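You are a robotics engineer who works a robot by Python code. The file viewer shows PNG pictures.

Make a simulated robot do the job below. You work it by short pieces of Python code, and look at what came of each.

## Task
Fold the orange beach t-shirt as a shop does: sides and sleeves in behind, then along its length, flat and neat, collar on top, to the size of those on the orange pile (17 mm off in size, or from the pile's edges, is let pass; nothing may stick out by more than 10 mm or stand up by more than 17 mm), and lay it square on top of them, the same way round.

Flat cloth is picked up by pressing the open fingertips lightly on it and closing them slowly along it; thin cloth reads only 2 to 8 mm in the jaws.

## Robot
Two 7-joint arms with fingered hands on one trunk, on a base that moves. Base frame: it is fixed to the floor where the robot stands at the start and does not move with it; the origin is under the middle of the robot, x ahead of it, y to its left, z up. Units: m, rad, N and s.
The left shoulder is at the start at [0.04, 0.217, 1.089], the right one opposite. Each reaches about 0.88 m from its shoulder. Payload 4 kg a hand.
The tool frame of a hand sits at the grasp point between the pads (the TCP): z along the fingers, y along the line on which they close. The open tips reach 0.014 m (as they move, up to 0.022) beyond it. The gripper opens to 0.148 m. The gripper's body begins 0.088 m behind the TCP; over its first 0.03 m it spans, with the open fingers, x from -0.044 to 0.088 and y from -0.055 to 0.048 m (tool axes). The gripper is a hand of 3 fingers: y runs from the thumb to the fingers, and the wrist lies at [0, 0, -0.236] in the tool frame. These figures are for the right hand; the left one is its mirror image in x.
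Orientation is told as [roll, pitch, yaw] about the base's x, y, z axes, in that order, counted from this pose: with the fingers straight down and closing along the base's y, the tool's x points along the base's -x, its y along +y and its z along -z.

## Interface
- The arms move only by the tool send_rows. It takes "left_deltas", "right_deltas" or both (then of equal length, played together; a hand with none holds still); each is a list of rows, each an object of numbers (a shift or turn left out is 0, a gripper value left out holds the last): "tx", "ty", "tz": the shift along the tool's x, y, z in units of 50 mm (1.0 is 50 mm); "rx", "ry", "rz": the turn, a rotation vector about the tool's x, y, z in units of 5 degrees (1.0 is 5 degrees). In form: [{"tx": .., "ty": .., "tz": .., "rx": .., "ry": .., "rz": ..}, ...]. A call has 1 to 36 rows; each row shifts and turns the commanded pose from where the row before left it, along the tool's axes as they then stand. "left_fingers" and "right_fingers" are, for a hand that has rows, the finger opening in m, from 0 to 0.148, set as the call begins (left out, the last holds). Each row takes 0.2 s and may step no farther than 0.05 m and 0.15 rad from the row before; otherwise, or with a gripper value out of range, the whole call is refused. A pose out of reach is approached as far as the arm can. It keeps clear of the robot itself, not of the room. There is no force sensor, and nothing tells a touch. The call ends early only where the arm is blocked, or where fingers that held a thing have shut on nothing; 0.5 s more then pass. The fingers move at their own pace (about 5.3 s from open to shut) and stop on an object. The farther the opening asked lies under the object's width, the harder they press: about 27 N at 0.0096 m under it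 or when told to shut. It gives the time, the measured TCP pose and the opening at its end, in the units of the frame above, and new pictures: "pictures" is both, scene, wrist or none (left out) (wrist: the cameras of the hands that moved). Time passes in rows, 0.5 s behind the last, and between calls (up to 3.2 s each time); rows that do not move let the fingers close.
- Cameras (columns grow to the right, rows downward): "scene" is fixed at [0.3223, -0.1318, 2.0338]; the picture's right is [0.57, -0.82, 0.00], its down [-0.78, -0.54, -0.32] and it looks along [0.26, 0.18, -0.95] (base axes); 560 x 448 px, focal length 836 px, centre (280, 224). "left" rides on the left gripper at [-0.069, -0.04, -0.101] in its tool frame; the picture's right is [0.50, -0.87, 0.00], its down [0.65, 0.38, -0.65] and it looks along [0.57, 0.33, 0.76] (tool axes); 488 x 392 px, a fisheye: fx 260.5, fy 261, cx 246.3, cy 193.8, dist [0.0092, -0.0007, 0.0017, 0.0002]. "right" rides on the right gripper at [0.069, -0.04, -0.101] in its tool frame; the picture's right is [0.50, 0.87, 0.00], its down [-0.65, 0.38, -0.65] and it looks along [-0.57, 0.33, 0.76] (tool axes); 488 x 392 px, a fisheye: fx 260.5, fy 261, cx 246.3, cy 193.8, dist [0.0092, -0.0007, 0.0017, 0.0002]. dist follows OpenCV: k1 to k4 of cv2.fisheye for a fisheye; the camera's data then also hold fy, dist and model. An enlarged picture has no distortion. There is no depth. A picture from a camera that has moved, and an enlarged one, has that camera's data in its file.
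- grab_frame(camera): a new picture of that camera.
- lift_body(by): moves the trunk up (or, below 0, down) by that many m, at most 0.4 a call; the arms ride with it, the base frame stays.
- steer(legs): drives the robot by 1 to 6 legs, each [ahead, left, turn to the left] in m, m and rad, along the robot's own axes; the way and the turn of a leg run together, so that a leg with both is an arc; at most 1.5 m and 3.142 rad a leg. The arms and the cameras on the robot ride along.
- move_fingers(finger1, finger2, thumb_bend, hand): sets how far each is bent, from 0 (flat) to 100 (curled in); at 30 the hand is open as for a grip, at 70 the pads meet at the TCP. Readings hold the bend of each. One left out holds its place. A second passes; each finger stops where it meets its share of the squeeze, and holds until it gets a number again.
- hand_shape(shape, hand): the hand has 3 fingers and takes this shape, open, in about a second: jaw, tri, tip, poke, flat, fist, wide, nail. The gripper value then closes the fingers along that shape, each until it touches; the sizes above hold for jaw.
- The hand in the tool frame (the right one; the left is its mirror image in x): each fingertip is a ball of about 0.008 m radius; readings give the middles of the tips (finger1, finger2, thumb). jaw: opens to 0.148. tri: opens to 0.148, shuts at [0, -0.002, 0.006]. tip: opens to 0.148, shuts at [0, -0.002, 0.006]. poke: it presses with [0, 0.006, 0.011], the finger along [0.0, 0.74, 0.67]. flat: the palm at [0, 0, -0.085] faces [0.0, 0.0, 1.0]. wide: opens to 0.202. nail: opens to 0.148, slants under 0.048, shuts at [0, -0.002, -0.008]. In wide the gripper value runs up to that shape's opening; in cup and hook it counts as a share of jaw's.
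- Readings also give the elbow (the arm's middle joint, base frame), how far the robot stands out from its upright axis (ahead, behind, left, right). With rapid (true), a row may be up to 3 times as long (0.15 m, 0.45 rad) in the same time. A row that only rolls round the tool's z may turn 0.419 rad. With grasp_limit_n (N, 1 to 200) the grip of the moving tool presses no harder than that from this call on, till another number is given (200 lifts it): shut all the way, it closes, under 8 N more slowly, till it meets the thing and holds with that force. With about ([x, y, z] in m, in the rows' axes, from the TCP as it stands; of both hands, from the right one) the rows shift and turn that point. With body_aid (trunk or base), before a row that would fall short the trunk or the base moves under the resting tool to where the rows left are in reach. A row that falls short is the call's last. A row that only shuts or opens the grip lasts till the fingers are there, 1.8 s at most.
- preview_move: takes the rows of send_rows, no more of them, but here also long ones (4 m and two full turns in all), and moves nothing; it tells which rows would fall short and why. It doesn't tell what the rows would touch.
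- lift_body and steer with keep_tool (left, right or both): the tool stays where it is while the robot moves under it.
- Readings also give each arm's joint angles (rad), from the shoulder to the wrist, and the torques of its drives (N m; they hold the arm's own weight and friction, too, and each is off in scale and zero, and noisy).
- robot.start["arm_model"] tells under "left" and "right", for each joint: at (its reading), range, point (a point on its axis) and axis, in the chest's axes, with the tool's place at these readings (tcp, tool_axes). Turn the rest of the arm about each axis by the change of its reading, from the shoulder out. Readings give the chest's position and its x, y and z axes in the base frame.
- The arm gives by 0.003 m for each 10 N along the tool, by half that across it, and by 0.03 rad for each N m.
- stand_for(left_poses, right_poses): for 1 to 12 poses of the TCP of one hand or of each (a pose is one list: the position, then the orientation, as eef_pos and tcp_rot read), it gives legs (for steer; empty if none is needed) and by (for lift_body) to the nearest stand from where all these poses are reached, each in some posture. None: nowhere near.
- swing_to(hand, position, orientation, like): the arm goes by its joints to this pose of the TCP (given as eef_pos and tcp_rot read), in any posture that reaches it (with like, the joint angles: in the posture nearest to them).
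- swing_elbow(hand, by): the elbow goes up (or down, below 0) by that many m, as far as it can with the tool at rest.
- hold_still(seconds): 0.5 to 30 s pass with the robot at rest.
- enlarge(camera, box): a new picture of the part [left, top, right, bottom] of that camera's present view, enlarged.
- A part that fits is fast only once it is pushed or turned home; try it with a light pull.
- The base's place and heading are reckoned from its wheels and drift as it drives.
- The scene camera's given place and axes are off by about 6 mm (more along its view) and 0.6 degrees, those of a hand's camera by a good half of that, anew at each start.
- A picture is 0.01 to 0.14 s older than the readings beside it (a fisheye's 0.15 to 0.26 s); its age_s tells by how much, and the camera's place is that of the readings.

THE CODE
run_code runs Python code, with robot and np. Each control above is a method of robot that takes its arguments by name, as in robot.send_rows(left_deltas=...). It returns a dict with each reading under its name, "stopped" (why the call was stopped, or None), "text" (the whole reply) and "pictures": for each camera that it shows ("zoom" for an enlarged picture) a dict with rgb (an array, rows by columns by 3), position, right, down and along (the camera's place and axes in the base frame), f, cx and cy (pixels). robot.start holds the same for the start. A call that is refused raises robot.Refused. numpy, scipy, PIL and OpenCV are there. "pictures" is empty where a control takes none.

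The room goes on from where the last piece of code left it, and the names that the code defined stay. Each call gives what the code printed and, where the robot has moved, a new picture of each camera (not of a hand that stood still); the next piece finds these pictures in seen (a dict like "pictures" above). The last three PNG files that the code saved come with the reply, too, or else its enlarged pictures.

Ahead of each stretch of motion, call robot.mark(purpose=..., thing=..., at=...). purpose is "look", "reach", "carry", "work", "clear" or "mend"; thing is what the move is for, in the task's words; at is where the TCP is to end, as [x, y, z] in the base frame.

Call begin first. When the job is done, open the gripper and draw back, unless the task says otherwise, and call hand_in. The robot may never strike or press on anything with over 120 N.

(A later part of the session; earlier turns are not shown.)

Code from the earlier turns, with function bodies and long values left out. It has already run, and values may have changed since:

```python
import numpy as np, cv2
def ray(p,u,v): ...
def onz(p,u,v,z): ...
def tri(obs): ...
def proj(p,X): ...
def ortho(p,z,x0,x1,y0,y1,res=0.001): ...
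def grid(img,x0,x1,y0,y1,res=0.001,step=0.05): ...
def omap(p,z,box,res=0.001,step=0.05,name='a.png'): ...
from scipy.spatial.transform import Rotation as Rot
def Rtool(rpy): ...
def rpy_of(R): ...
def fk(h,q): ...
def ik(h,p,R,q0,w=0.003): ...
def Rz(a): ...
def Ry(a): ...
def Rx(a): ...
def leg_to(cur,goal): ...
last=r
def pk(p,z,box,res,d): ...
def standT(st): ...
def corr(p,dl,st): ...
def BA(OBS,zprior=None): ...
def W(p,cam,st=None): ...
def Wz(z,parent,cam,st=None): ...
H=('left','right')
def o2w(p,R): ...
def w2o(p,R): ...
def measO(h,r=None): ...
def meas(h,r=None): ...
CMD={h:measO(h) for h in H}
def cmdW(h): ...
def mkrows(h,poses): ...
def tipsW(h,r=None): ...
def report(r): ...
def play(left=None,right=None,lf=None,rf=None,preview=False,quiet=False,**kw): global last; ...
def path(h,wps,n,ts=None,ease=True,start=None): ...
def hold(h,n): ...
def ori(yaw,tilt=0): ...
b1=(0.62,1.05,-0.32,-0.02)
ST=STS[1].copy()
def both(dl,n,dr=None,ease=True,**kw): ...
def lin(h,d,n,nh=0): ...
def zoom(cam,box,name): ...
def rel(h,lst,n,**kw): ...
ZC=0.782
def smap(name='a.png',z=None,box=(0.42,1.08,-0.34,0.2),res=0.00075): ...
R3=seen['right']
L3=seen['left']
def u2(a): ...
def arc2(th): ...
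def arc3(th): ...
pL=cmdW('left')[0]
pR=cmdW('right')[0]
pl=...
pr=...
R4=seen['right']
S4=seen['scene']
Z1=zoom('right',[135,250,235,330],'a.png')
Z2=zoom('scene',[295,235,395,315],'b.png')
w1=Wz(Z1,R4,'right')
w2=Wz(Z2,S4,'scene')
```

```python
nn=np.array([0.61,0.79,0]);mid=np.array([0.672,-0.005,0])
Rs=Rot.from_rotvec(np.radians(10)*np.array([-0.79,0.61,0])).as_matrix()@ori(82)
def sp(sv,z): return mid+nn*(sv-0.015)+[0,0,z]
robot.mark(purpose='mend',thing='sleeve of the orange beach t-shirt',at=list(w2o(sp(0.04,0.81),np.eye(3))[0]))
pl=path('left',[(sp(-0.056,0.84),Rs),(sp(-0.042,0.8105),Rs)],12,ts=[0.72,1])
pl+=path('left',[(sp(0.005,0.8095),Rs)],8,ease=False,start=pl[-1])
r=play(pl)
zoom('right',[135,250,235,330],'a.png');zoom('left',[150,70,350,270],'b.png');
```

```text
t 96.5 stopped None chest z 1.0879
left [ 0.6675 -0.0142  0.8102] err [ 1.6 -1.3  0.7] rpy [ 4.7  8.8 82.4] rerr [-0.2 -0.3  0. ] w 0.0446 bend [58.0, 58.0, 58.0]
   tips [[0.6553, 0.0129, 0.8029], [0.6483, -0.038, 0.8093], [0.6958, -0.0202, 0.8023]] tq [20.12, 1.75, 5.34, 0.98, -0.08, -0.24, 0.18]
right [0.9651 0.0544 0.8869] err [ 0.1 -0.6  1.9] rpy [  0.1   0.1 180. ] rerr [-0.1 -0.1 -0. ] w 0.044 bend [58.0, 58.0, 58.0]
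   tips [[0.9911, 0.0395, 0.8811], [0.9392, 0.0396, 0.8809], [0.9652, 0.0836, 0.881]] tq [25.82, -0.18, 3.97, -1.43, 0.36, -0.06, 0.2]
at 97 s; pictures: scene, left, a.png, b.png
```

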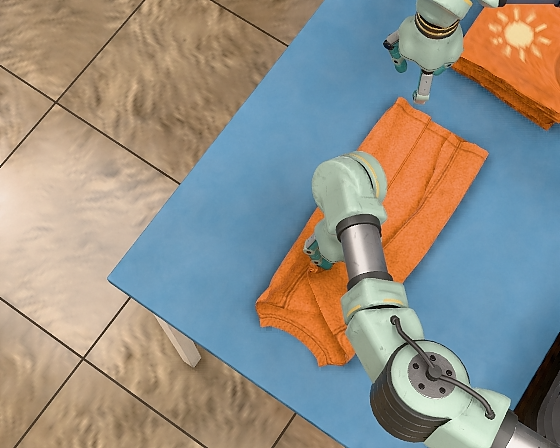

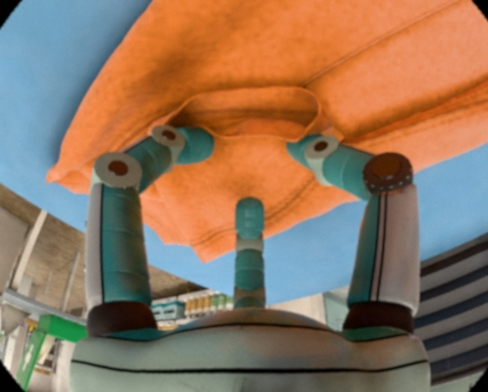

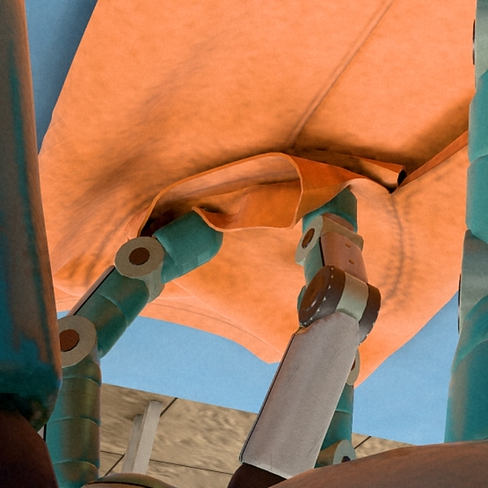

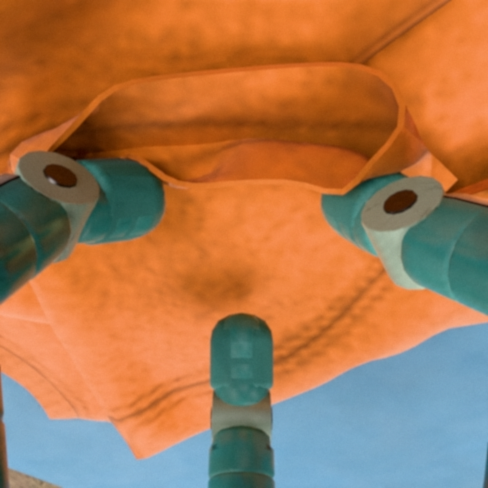

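```python
pl=path('left',[(sp(0.042,0.808),Rs)],7,ease=False)
pl+=path('left',[(sp(0.052,0.835),Rs),([0.76,-0.03,0.89],ori(100)),([0.90,-0.095,0.885],ori(120))],14,ts=[0.22,0.55,1],start=pl[-1])
play(pl,hold('right',len(pl)),preview=True)
r=play(pl)
zoom('right',[135,250,235,330],'a.png');zoom('scene',[240,220,400,380],'b.png');smap('c.png');
```

```text
every row is in reach
left fingertips at the last pose, as now bent (base frame): [[0.918, -0.117, 0.881], [0.941, -0.164, 0.88], [0.97, -0.121, 0.881]]
right fingertips at the last pose, as now bent (base frame): [[1.042, -0.006, 0.881], [0.99, -0.002, 0.881], [1.02, 0.041, 0.881]]
t 101.3 stopped None chest z 1.0879
left [ 0.9013 -0.0961  0.8866] err [ 1.3 -1.1  1.6] rpy [  0.1  -0.1 119.9] rerr [ 0.   0.2 -0.1] w 0.0446 bend [58.0, 58.0, 58.0]
   tips [[0.875, -0.0812, 0.8821], [0.9007, -0.1261, 0.8804], [0.9272, -0.0823, 0.8807]] tq [16.78, 2.78, 5.98, 0.52, -0.07, -0.36, 0.15]
right [0.9653 0.0544 0.8868] err [ 0.3 -0.6  1.8] rpy [  0.1   0.1 180. ] rerr [-0.1 -0.1 -0. ] w 0.044 bend [58.0, 58.0, 58.0]
   tips [[0.9913, 0.0395, 0.881], [0.9394, 0.0396, 0.8808], [0.9654, 0.0837, 0.8809]] tq [25.64, -0.92, 3.86, -1.25, 0.37, -0.06, 0.21]
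at 101 s; pictures: scene, left, a.png, b.png, c.png
```

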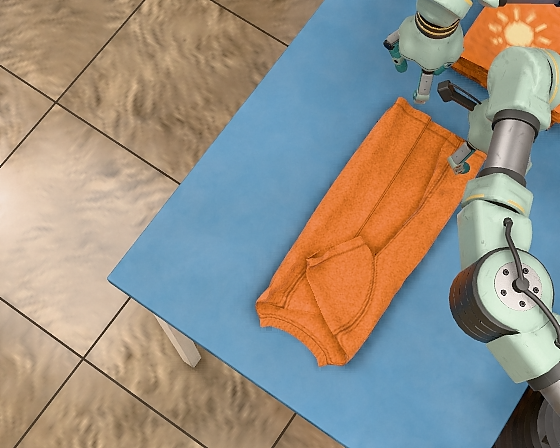

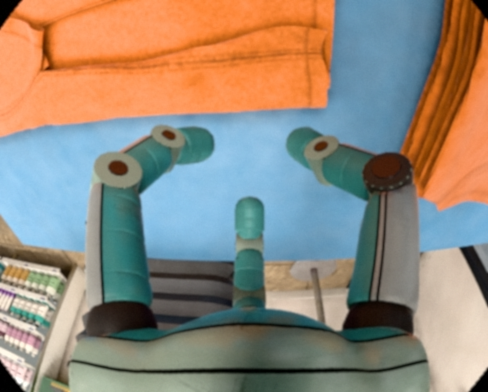

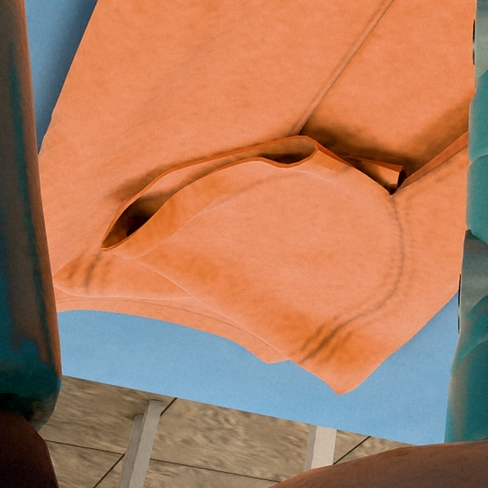

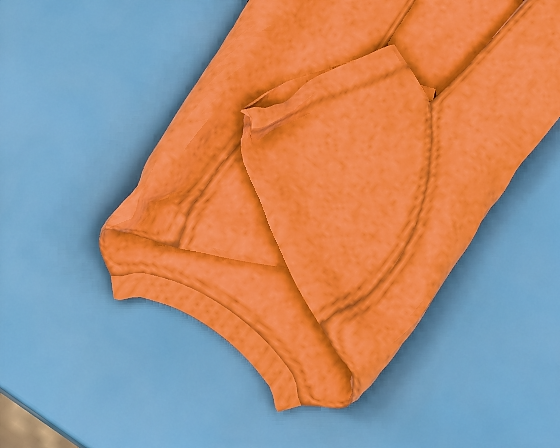

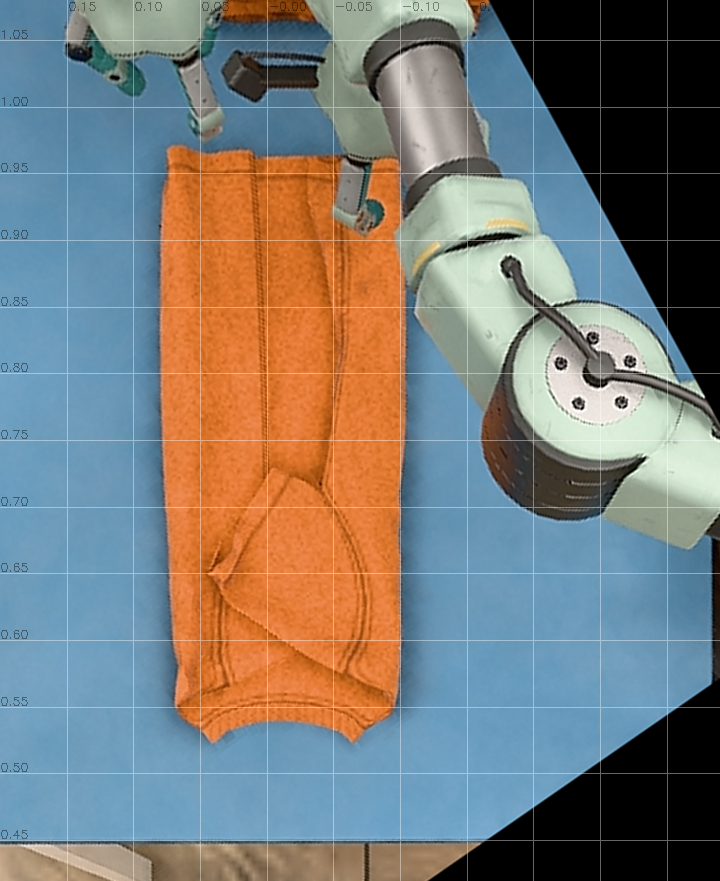

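```python
gL=np.array([0.949,-0.097,0.7925]);gR=np.array([0.952,0.073,0.7925])
pl=path('left',[([0.925,-0.108,0.875],ori(180)),(gL+[0,0,0.035],ori(240))],15,ts=[0.5,1])
pr=path('right',[([0.958,0.07,0.875],ori(240)),(gR+[0,0,0.035],ori(300))],15,ts=[0.5,1])
play(pl,pr,preview=True)
def ext(h,base,wps): return base+[(np.array(p,float),R) for p,R in wps]
tl=[(gL,ori(240)),([0.932,-0.087,0.7925],ori(240)),([0.95,-0.087,0.88],ori(240,5)),([0.96,-0.087,0.99],ori(240,10)),([0.86,-0.087,0.91],ori(240,10)),([0.75,-0.087,0.815],ori(240,10))]
tr=[(gR,ori(300)),([0.935,0.063,0.7925],ori(300)),([0.95,0.063,0.88],ori(300,5)),([0.96,0.063,0.99],ori(300,10)),([0.86,0.063,0.91],ori(300,10)),([0.75,0.063,0.815],ori(300,10))]
play(ext('left',pl,tl),ext('right',pr,tr),preview=True)
```

```text
left hand would fall short: row 15 (row 15: joint 2 at its end (1 is at the shoulder); short by 0.004 m and 0.035 rad; no clear posture reaches the last pose from here; it does with the base 0.1 m ahead and 0.0 to the left; it does with the tool turned by [0.262, 0.052, 0.0] rad about the base axes; with body_aid the robot looks for a place from which the rows are in reach)
left fingertips at the last pose, as now bent (base frame): [[0.989, -0.17, 0.824], [1.018, -0.127, 0.823], [0.967, -0.123, 0.823]]
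right fingertips at the last pose, as now bent (base frame): [[1.008, 0.06, 0.823], [1.03, 0.013, 0.823], [0.979, 0.017, 0.823]]
left hand would fall short: row 15, 16, 19 (row 15: joint 2 at its end (1 is at the shoulder); short by 0.004 m and 0.035 rad; another posture of the arm reaches the last pose; with body_aid the robot looks for a place from which the rows are in reach)
left fingertips at the last pose, as now bent (base frame): [[0.792, -0.144, 0.806], [0.821, -0.101, 0.813], [0.769, -0.097, 0.813]]
right fingertips at the last pose, as now bent (base frame): [[0.806, 0.066, 0.816], [0.829, 0.02, 0.808], [0.777, 0.024, 0.808]]
at 101 s; pictures: scene
```

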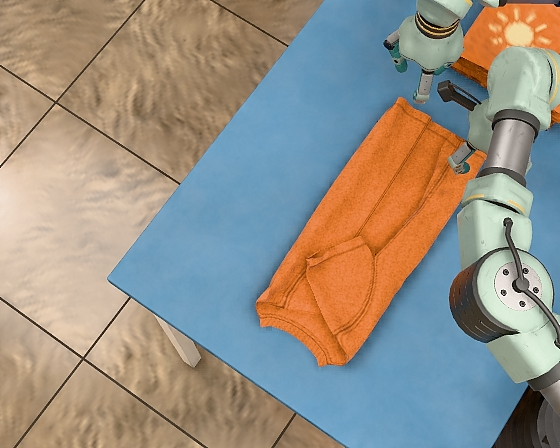

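```python
def steer(legs,**kw):
    global last,CMD
    r=robot.steer(legs=legs,**kw);last=r
    CMD={h:measO(h,r) for h in H}
    A,t=standT(ST);print('stopped',r['stopped'],'base W',A@np.r_[r['robot x, y, heading'][:2],0]+t,np.degrees(r['robot x, y, heading'][2]+ST[2]));return r
A,t=standT(ST);print(A@np.r_[last['robot x, y, heading'][:2],0]+t,last['robot x, y, heading'])
robot.mark(purpose='reach',thing='hem of the orange beach t-shirt',at=list(w2o(gR,np.eye(3))[0]))
r=steer([[0.014,-0.032,0.0]]);report(r)
pl=path('left',[([0.94,-0.104,0.868],ori(180)),(gL+[0,0,0.04],ori(240))],15,ts=[0.5,1])
pr=path('right',[([0.97,0.074,0.875],ori(240)),(gR+[0,0,0.04],ori(300))],15,ts=[0.5,1])
tl=[(gL,ori(240)),([0.932,-0.087,0.7925],ori(240)),([0.96,-0.087,0.88],ori(240,8)),([0.985,-0.087,0.99],ori(240,18)),([0.88,-0.087,0.91],ori(240,15)),([0.775,-0.087,0.815],ori(240,10)),([0.765,-0.097,0.7925],ori(240,0))]
tr=[(gR,ori(300)),([0.935,0.063,0.7925],ori(300)),([0.96,0.063,0.88],ori(300,8)),([0.985,0.063,0.99],ori(300,18)),([0.88,0.063,0.91],ori(300,15)),([0.775,0.063,0.815],ori(300,10)),([0.765,0.073,0.7925],ori(300,8))]
play(ext('left',pl,tl),ext('right',pr,tr),preview=True)
```

```text
[ 0.7556 -0.5908  0.    ] [0.7606, -0.6161, 1.526]
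stopped None base W [ 0.7893 -0.5757  0.    ] 92.05993004541523
t 103.0 stopped None chest z 1.088
left [ 0.9317 -0.0808  0.887 ] err [0. 0. 0.] rpy [ -0.1  -0.1 119.8] rerr [0. 0. 0.] w 0.0446 bend [58.0, 58.0, 58.0]
   tips [[0.9055, -0.0658, 0.8824], [0.9311, -0.1108, 0.8807], [0.9577, -0.0671, 0.8813]] tq [17.03, 2.65, 5.52, -0.38, -0.12, -0.26, 0.13]
right [0.9957 0.0697 0.8874] err [0. 0. 0.] rpy [   0.1    0.1 -179.9] rerr [0. 0. 0.] w 0.044 bend [58.0, 58.0, 58.0]
   tips [[1.0218, 0.0549, 0.8816], [0.9699, 0.0548, 0.8814], [0.9958, 0.099, 0.8815]] tq [24.92, -0.43, 3.94, -1.44, 0.39, -0.15, 0.18]
every row is in reach
left fingertips at the last pose, as now bent (base frame): [[0.805, -0.154, 0.787], [0.834, -0.111, 0.786], [0.782, -0.107, 0.786]]
right fingertips at the last pose, as now bent (base frame): [[0.822, 0.075, 0.791], [0.844, 0.029, 0.784], [0.793, 0.033, 0.784]]
at 103 s; pictures: scene, right, left
```

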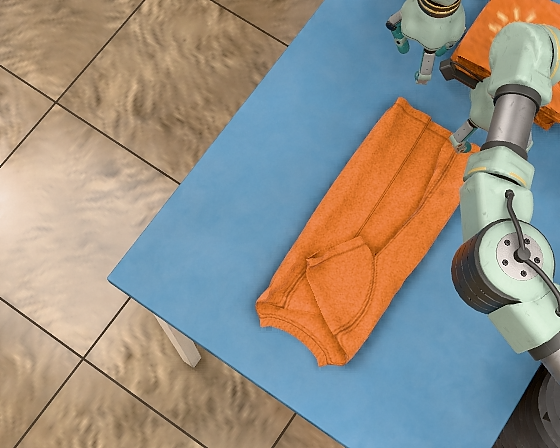

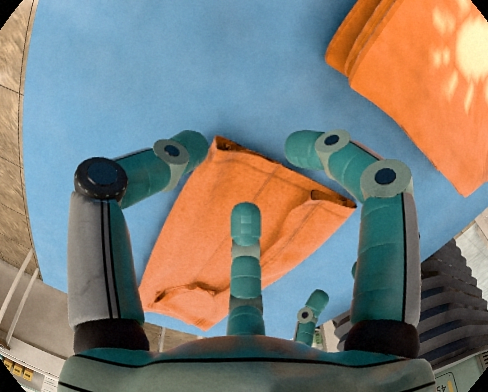

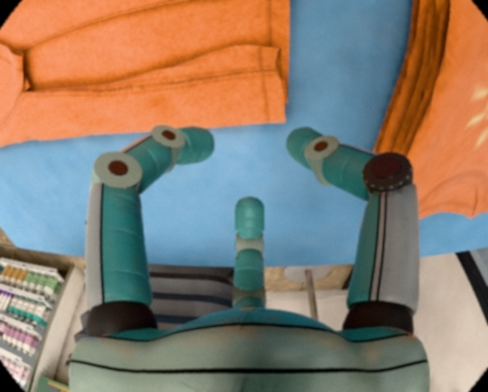

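```python
R5=seen['right'];L5=seen['left']
r=play(pl,pr)
b1=(0.82,1.12,-0.18,0.14)
o1=omap(W(R5,'right'),ZC,b1,0.0005,0.02,'a.png');omap(W(seen['right'] if False else robot.grab_frame(camera='right')['pictures']['right'],'right'),ZC,b1,0.0005,0.02,'b.png');omap(W(robot.grab_frame(camera='left')['pictures']['left'],'left'),ZC,b1,0.0005,0.02,'c.png');
```

```text
Traceback (most recent call last):
  File "code46", line 2, in <module>
    r=play(pl,pr)
  File "code11", line 35, in play
    r=robot.send_rows(**a,**kw);last=r;CMD.update(ends)
Refused: row 5 steps farther than a row can; nothing moved
at 103 s; pictures: scene
```

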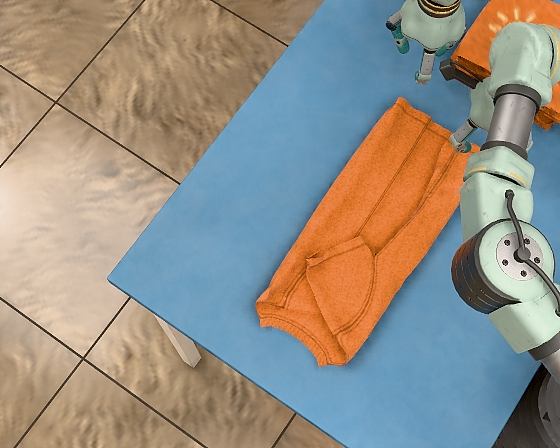

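```python
pl=path('left',[([0.94,-0.104,0.868],ori(180)),(gL+[0,0,0.04],ori(240))],19,ts=[0.5,1])
pr=path('right',[([0.97,0.074,0.875],ori(240)),(gR+[0,0,0.04],ori(300))],19,ts=[0.5,1])
r=play(pl,pr)
def gf(c): return robot.grab_frame(camera=c)['pictures'][c]
b1=(0.82,1.12,-0.18,0.14)
omap(W(R5,'right'),ZC,b1,0.0005,0.02,'a.png');omap(W(gf('right'),'right'),ZC,b1,0.0005,0.02,'b.png');omap(W(gf('left'),'left'),ZC,b1,0.0005,0.02,'c.png');
```

```text
t 107.5 stopped None chest z 1.0889
left [ 0.9492 -0.0967  0.832 ] err [ 0.2  0.3 -0.5] rpy [   0.1   -0.2 -120. ] rerr [-0.3  0.   0. ] w 0.0446 bend [58.0, 58.0, 58.0]
   tips [[0.9495, -0.1269, 0.8275], [0.9754, -0.0822, 0.8257], [0.9243, -0.0812, 0.8261]] tq [16.91, 1.39, 5.24, 2.11, -0.2, -0.07, 0.16]
right [0.9526 0.073  0.8324] err [ 0.6 -0.  -0.1] rpy [ -0.2  -0.1 -59.9] rerr [-0.2  0.1  0.1] w 0.044 bend [58.0, 58.0, 58.0]
   tips [[0.9523, 0.1029, 0.8264], [0.9784, 0.058, 0.8264], [0.9272, 0.0583, 0.8267]] tq [25.82, -0.12, 3.4, -2.01, 0.42, -0.02, 0.17]
at 107 s; pictures: scene, right, left, a.png, b.png, c.png
```

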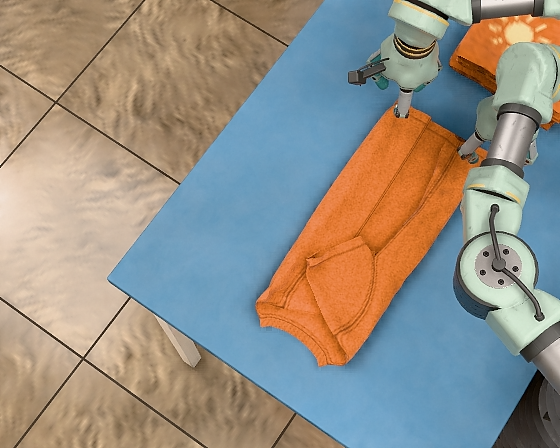

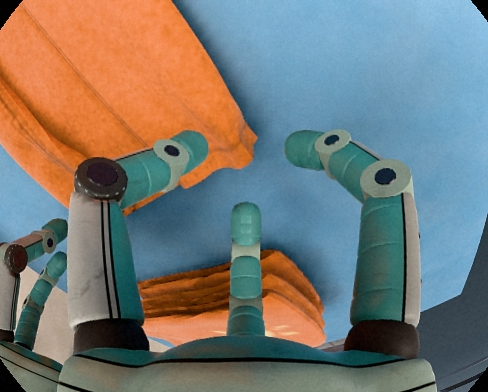

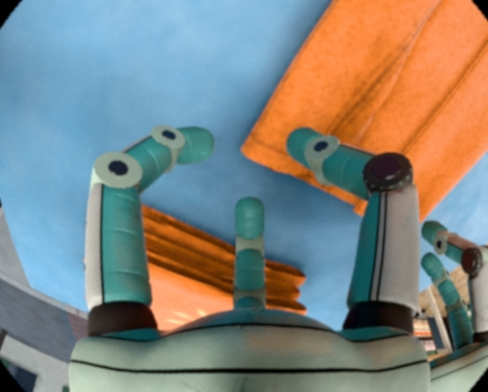

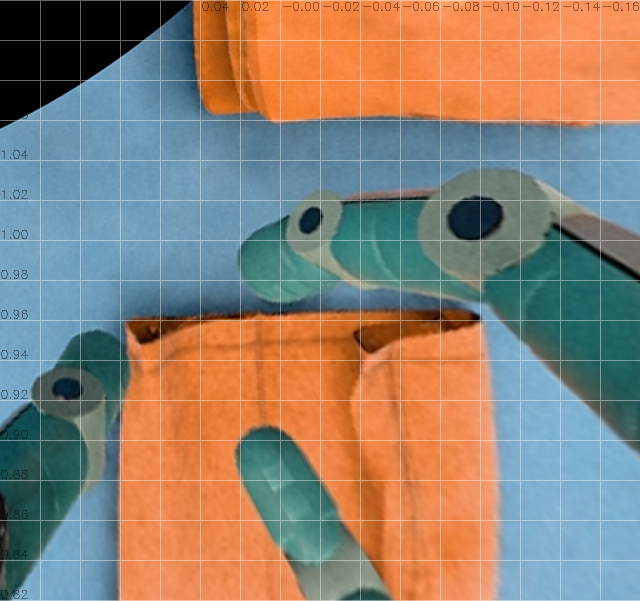

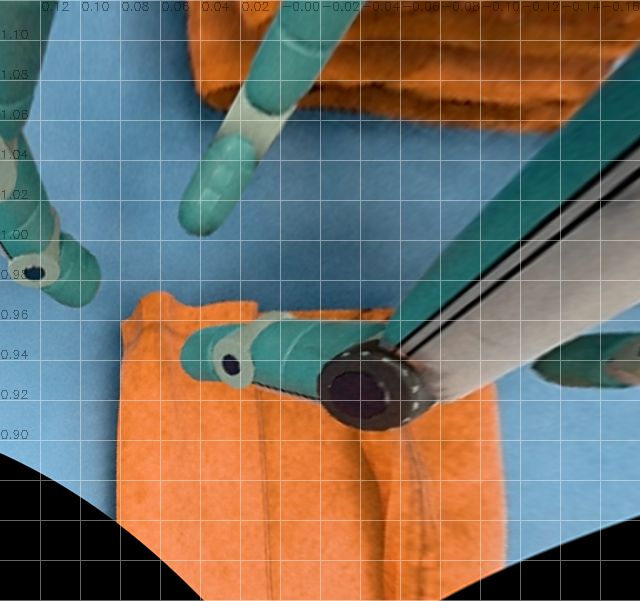

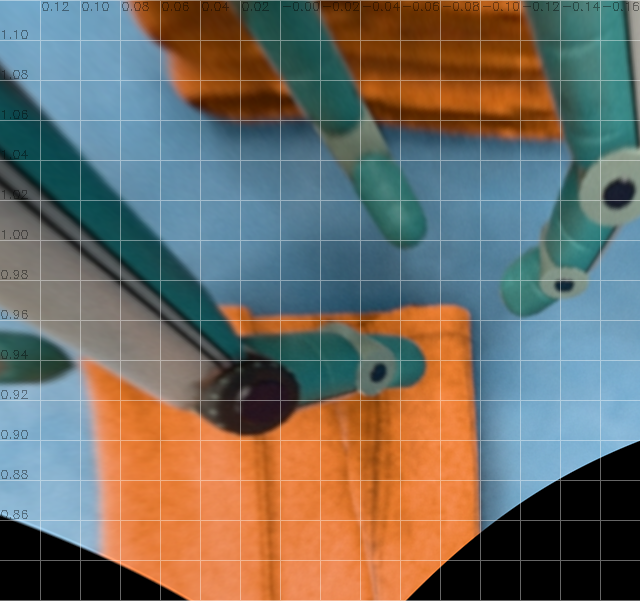

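```python
r=play(path('left',[(gL+[0,0.001,0],ori(240))],6),path('right',[(gR+[-0.001,0.001,0],ori(300))],6))
robot.mark(purpose='work',thing='hem of the orange beach t-shirt',at=list(w2o([0.775,0.063,0.815],np.eye(3))[0]))
r=play(lin('left',0.020*u2(150),8,4),lin('right',0.020*u2(210),8,4),0.0,0.0,grasp_limit_n=14)
zoom('right',[170,90,330,250],'a.png');zoom('left',[170,90,330,250],'b.png');
```

```text
t 109.2 stopped None chest z 1.089
left [ 0.9487 -0.0956  0.7965] err [-0.3  0.4  4. ] rpy [  -0.5    0.  -120. ] rerr [0.3 0.4 0. ] w 0.0451 bend [58.0, 58.0, 58.0]
   tips [[0.9489, -0.1257, 0.7918], [0.9748, -0.081, 0.7902], [0.924, -0.0807, 0.7921]] tq [13.45, -0.72, 3.3, 1.57, 0.33, -0.28, 0.13]
right [0.9502 0.0735 0.7967] err [-0.8 -0.5  4.2] rpy [ -0.3   0.2 -60. ] rerr [ 0.   0.3 -0. ] w 0.0446 bend [58.0, 58.0, 58.0]
   tips [[0.95, 0.1034, 0.7908], [0.976, 0.0585, 0.7905], [0.9254, 0.0591, 0.7921]] tq [21.04, 0.81, 1.9, -1.16, 0.12, -0.23, 0.23]
t 112.0 stopped None chest z 1.0889
left [ 0.9324 -0.0862  0.7964] err [ 0.7 -0.2  3.9] rpy [   0.    -0.1 -120. ] rerr [-0.1  0.1  0. ] w 0.0043 bend [70.0, 69.0, 66.0]
   tips [[0.9313, -0.0942, 0.7899], [0.9392, -0.0806, 0.7894], [0.9225, -0.0802, 0.7925]] tq [14.09, 1.47, 3.45, 1.66, -0.32, -0.34, 0.2]
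right [0.9344 0.0644 0.7967] err [0.7 0.4 4.2] rpy [  0.1   0.3 -60.1] rerr [ 0.3  0.  -0.1] w 0.007 bend [70.0, 69.0, 66.0]
   tips [[0.9329, 0.0722, 0.7909], [0.9413, 0.0591, 0.7891], [0.9227, 0.0576, 0.7918]] tq [21.06, -0.44, 2.75, -0.38, 0.55, -0.07, 0.24]
at 112 s; pictures: scene, right, left, a.png, b.png
```

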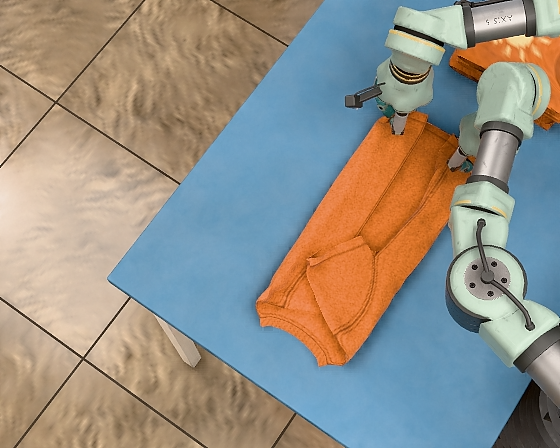

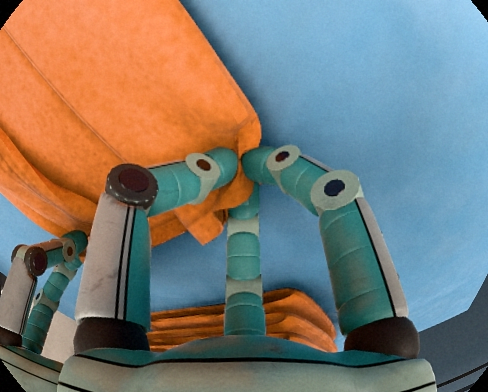

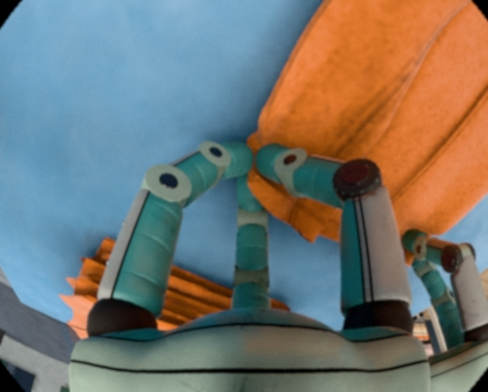

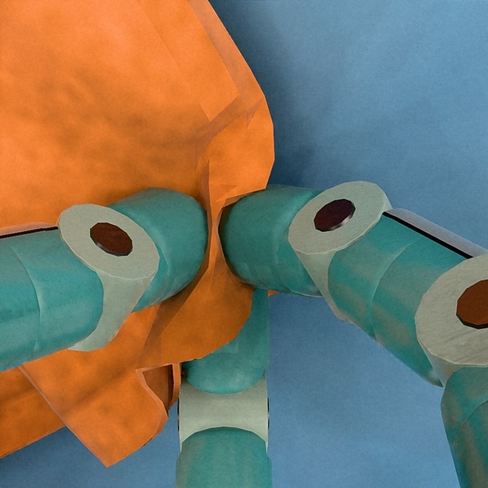

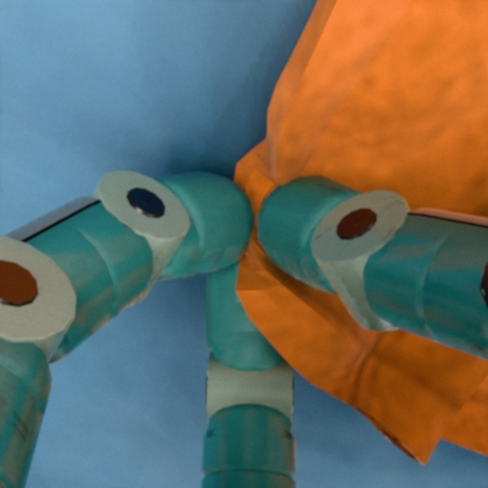

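```python
def duo(lst,n,yl=-0.0865,yr=0.0645,**kw):
    return (path('left',[([x,yl,z],ori(240,t)) for x,z,t in lst],n,**kw),path('right',[([x+0.002,yr,z],ori(300,t)) for x,z,t in lst],n,**kw))
pl,pr=duo([(0.938,0.825,0),(0.962,0.88,6)],9)
r=play(pl,pr)
zoom('right',[120,40,380,300],'a.png');zoom('left',[120,40,380,300],'b.png');smap('c.png');
```

```text
t 114.6 stopped None chest z 1.0888
left [ 0.9618 -0.086   0.8798] err [-0.2  0.5 -0.2] rpy [  -3.     5.  -120.1] rerr [-0.2  0.1  0. ] w 0.0043 bend [70.0, 70.0, 66.0]
   tips [[0.9601, -0.0927, 0.8722], [0.9669, -0.08, 0.8729], [0.9519, -0.0797, 0.8754]] tq [17.58, 1.66, 6.4, 1.27, -0.28, -0.28, 0.28]
right [0.9645 0.0642 0.8802] err [ 0.5 -0.3  0.2] rpy [  3.1   5.  -59.8] rerr [-0.1 -0.2  0. ] w 0.0065 bend [70.0, 69.0, 66.0]
   tips [[0.9617, 0.0716, 0.8748], [0.9699, 0.0595, 0.873], [0.9528, 0.0579, 0.8746]] tq [25.05, -0.94, 4.4, -1.89, 0.36, -0.1, 0.2]
at 115 s; pictures: scene, right, left, a.png, b.png, c.png
```

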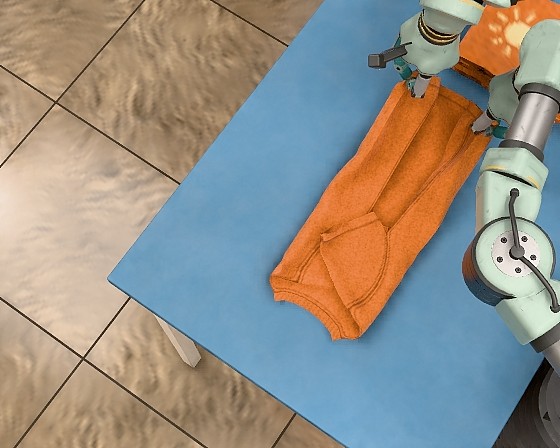

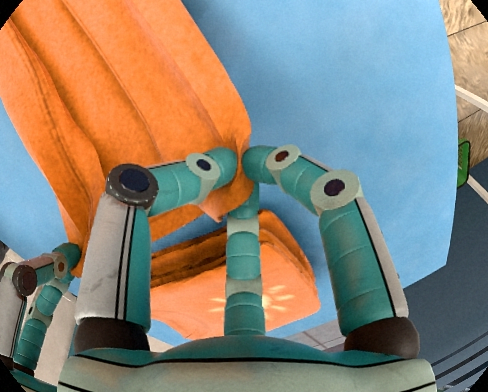

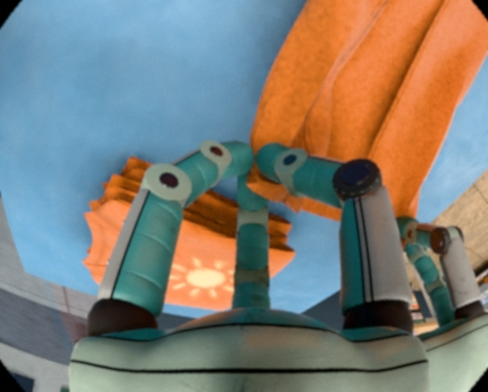

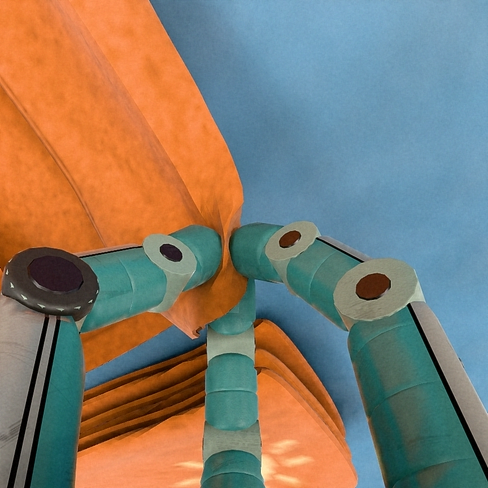

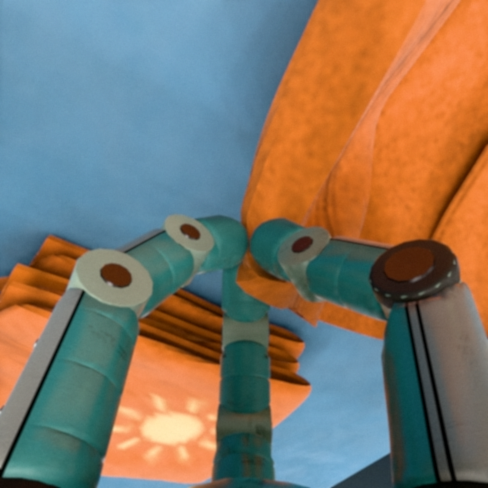

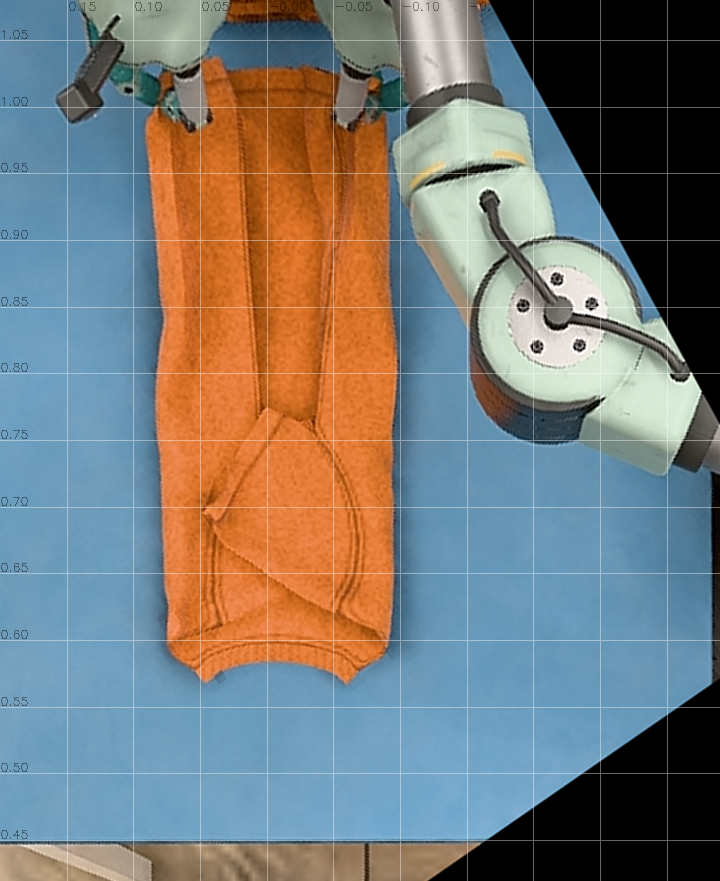

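```python
def duo(lst,n,yl=-0.0865,yr=0.0645,**kw):
    return (path('left',[([x,yl,z],Ry(-b)@ori(240,t)) for x,z,t,b in lst],n,**kw),path('right',[([x+0.002,yr,z],Ry(-b)@ori(300,t)) for x,z,t,b in lst],n,**kw))
pl,pr=duo([(1.005,0.93,10,12),(1.04,0.98,13,22)],10)
play(pl,pr,preview=True)
```

```text
every row is in reach
left fingertips at the last pose, as now bent (base frame): [[1.082, -0.14, 0.971], [1.089, -0.128, 0.976], [1.074, -0.127, 0.973]]
right fingertips at the last pose, as now bent (base frame): [[1.095, 0.023, 0.975], [1.103, 0.01, 0.975], [1.086, 0.01, 0.971]]
at 115 s; pictures: scene
```

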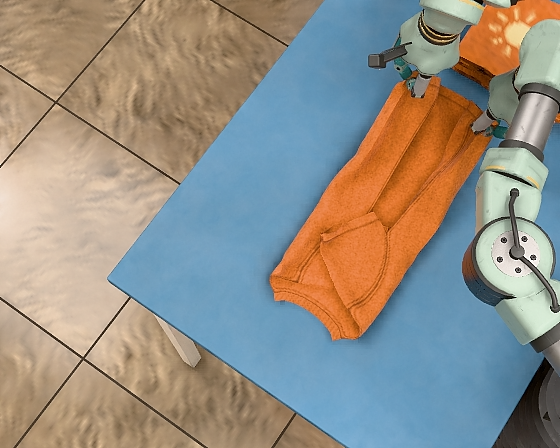

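```python
r=play(pl,pr)
smap('c.png',box=(0.6,1.2,-0.25,0.2),res=0.0006);
```

```text
t 117.3 stopped None chest z 1.0879
left [ 1.04   -0.0861  0.9794] err [ 0.   0.4 -0.6] rpy [  13.9   21.6 -114.8] rerr [-0.1 -0.2 -0.1] w 0.0043 bend [70.0, 70.0, 66.0]
   tips [[1.0416, -0.0919, 0.971], [1.0471, -0.0794, 0.9756], [1.0319, -0.0788, 0.9729]] tq [16.18, 1.22, 6.38, 1.42, -0.25, -0.59, 0.16]
right [1.0421 0.0642 0.9798] err [ 0.1 -0.3 -0.2] rpy [ 25.5  -0.5 -57.8] rerr [-0.1 -0.2 -0.3] w 0.0065 bend [70.0, 69.0, 66.0]
   tips [[1.0413, 0.0722, 0.9747], [1.0515, 0.0608, 0.9753], [1.0342, 0.0595, 0.9714]] tq [24.41, -0.88, 3.8, -2.91, 0.07, -0.09, 0.23]
at 117 s; pictures: scene, right, left, c.png
```

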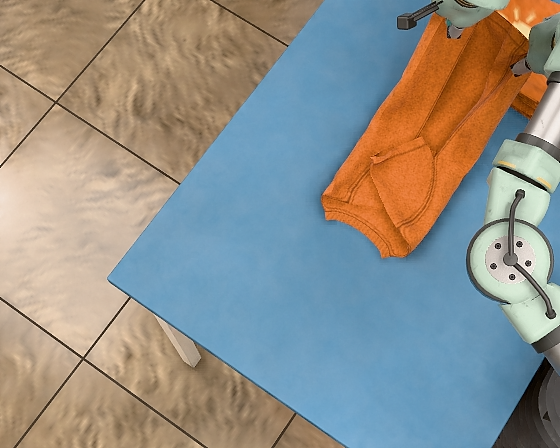

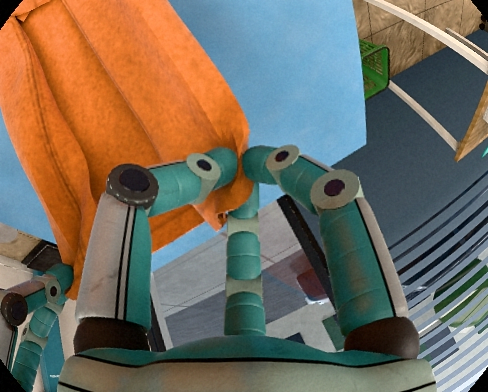

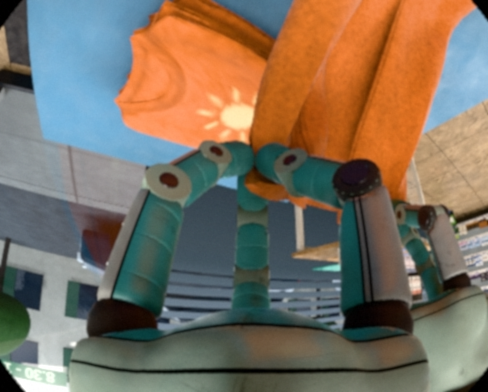

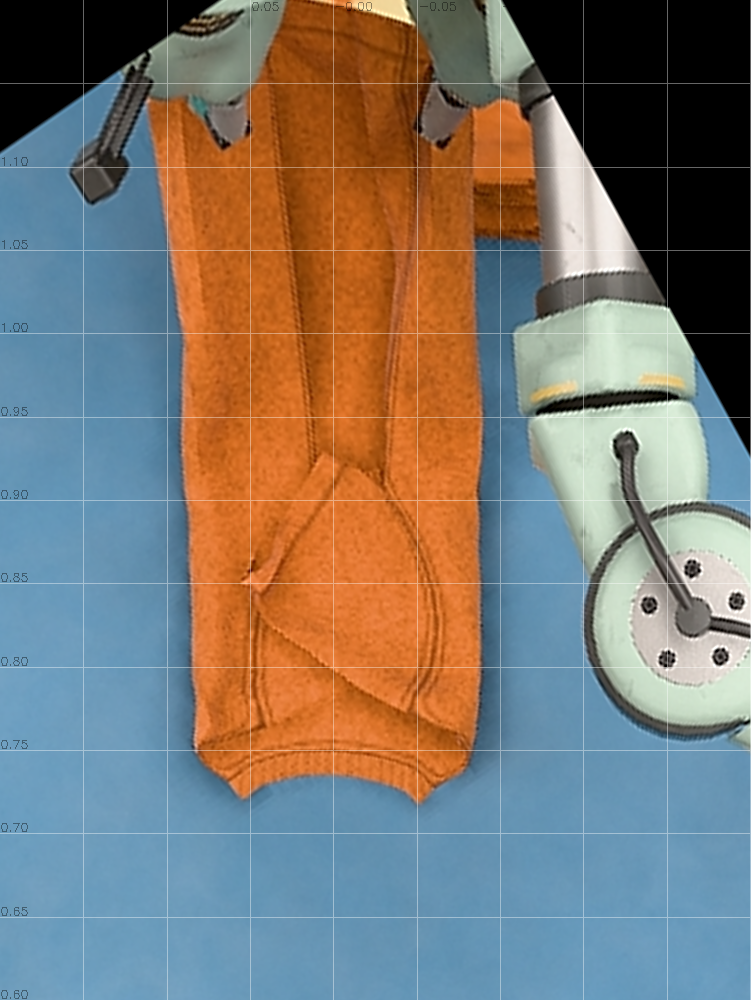

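```python
def duo(lst,n,dxr=0.003,**kw):
    return (path('left',[([x,yc-0.0755,z],Ry(-b)@ori(240,t)) for x,yc,z,t,b in lst],n,**kw),path('right',[([x+dxr,yc+0.0755,z],Ry(-b)@ori(300,t)) for x,yc,z,t,b in lst],n,**kw))
pl,pr=duo([(0.985,-0.009,0.982,14,14),(0.925,-0.006,0.972,15,5),(0.86,-0.003,0.925,15,0),(0.805,-0.001,0.868,14,0),(0.778,0.0,0.835,13,0)],20)
play(pl,pr,preview=True)
robot.mark(purpose='work',thing='hem of the orange beach t-shirt',at=list(w2o([0.768,0.075,0.815],np.eye(3))[0]))
r=play(pl,pr)
smap('c.png',box=(0.6,1.1,-0.2,0.2),res=0.0006);
```

```text
every row is in reach
left fingertips at the last pose, as now bent (base frame): [[0.819, -0.11, 0.826], [0.827, -0.098, 0.829], [0.811, -0.096, 0.832]]
right fingertips at the last pose, as now bent (base frame): [[0.834, 0.054, 0.831], [0.842, 0.042, 0.827], [0.825, 0.042, 0.83]]
t 126.1 stopped None chest z 1.0879
left [ 0.7781 -0.075   0.8348] err [ 0.1  0.5 -0.2] rpy [  -6.4   11.  -120.8] rerr [-0.3 -0.  -0.2] w 0.0043 bend [70.0, 70.0, 66.0]
   tips [[0.7756, -0.0797, 0.8267], [0.7833, -0.0682, 0.8286], [0.7682, -0.068, 0.831]] tq [16.67, 1.68, 6.41, 1.19, -0.22, -0.41, 0.15]
right [0.7802 0.0755 0.835 ] err [-0.8  0.   0. ] rpy [  6.6  11.3 -59.5] rerr [ 0.   0.  -0.1] w 0.0065 bend [70.0, 69.0, 66.0]
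   tips [[0.7775, 0.0835, 0.8306], [0.7856, 0.0712, 0.8264], [0.7697, 0.0708, 0.8302]] tq [26.57, 0.24, 4.14, -1.45, 0.29, -0.23, 0.21]
at 126 s; pictures: scene, right, left, c.png
```

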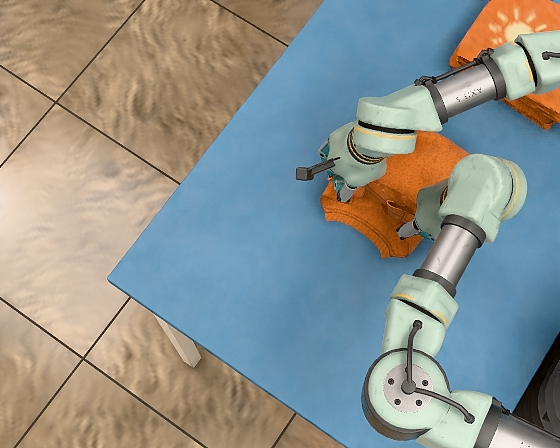

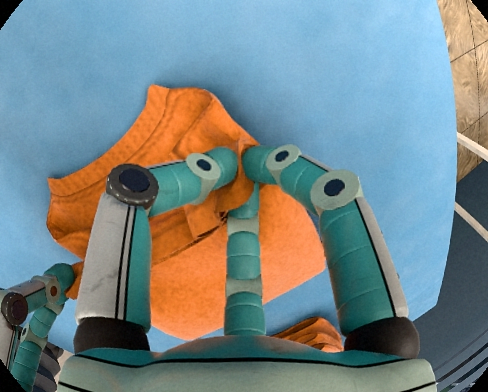

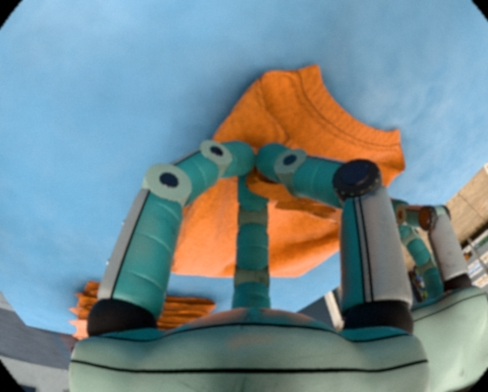

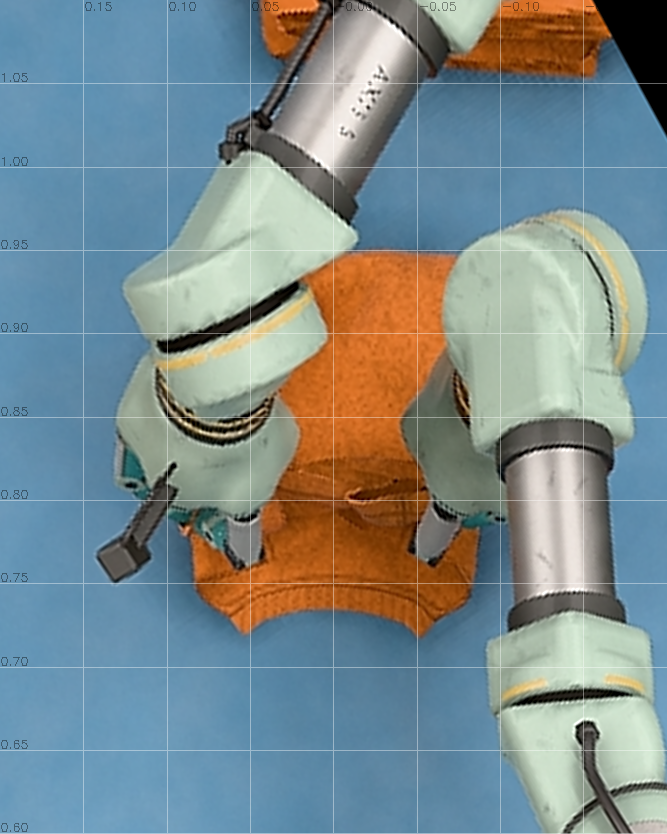

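```python
pl,pr=duo([(0.770,0.0,0.822,16,12),(0.763,0.0,0.814,18,24)],7)
play(pl,pr,preview=True)
```

```text
every row is in reach
left fingertips at the last pose, as now bent (base frame): [[0.808, -0.107, 0.805], [0.814, -0.096, 0.811], [0.799, -0.095, 0.807]]
right fingertips at the last pose, as now bent (base frame): [[0.82, 0.056, 0.809], [0.829, 0.043, 0.808], [0.813, 0.044, 0.804]]
at 127 s; pictures: scene
```

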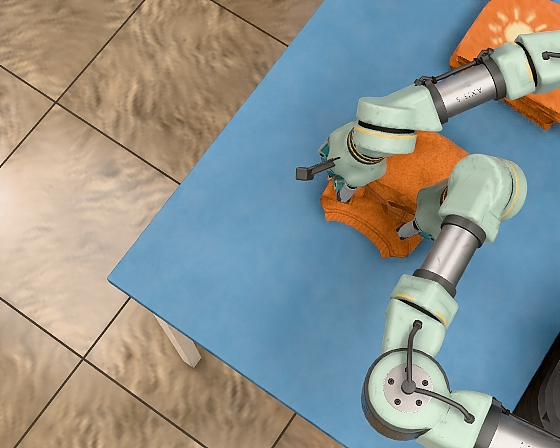

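```python
r=play(pl,pr)
zoom('right',[20,40,340,360],'a.png');zoom('left',[150,40,470,360],'b.png');smap('c.png',box=(0.6,1.1,-0.2,0.2),res=0.0006);
```

```text
t 129.5 stopped None chest z 1.0884
left [ 0.7626 -0.0751  0.8138] err [-0.4  0.4 -0.2] rpy [  13.7   26.7 -112.9] rerr [ 0.1 -0.1 -0.1] w 0.0041 bend [70.0, 70.0, 66.0]
   tips [[0.7638, -0.0791, 0.805], [0.7695, -0.0678, 0.8109], [0.7543, -0.0674, 0.808]] tq [15.8, 1.43, 7.05, 3.17, -0.27, -0.51, 0.22]
right [0.7652 0.0756 0.8141] err [-0.8  0.1  0.1] rpy [ 29.8   2.3 -55.6] rerr [ 0.1 -0.2 -0.1] w 0.0062 bend [70.0, 69.0, 66.0]
   tips [[0.7646, 0.0837, 0.8104], [0.774, 0.073, 0.81], [0.7577, 0.0713, 0.8051]] tq [25.67, 1.05, 2.32, -2.63, 0.13, -0.13, 0.24]
at 130 s; pictures: scene, right, left, a.png, b.png, c.png
```

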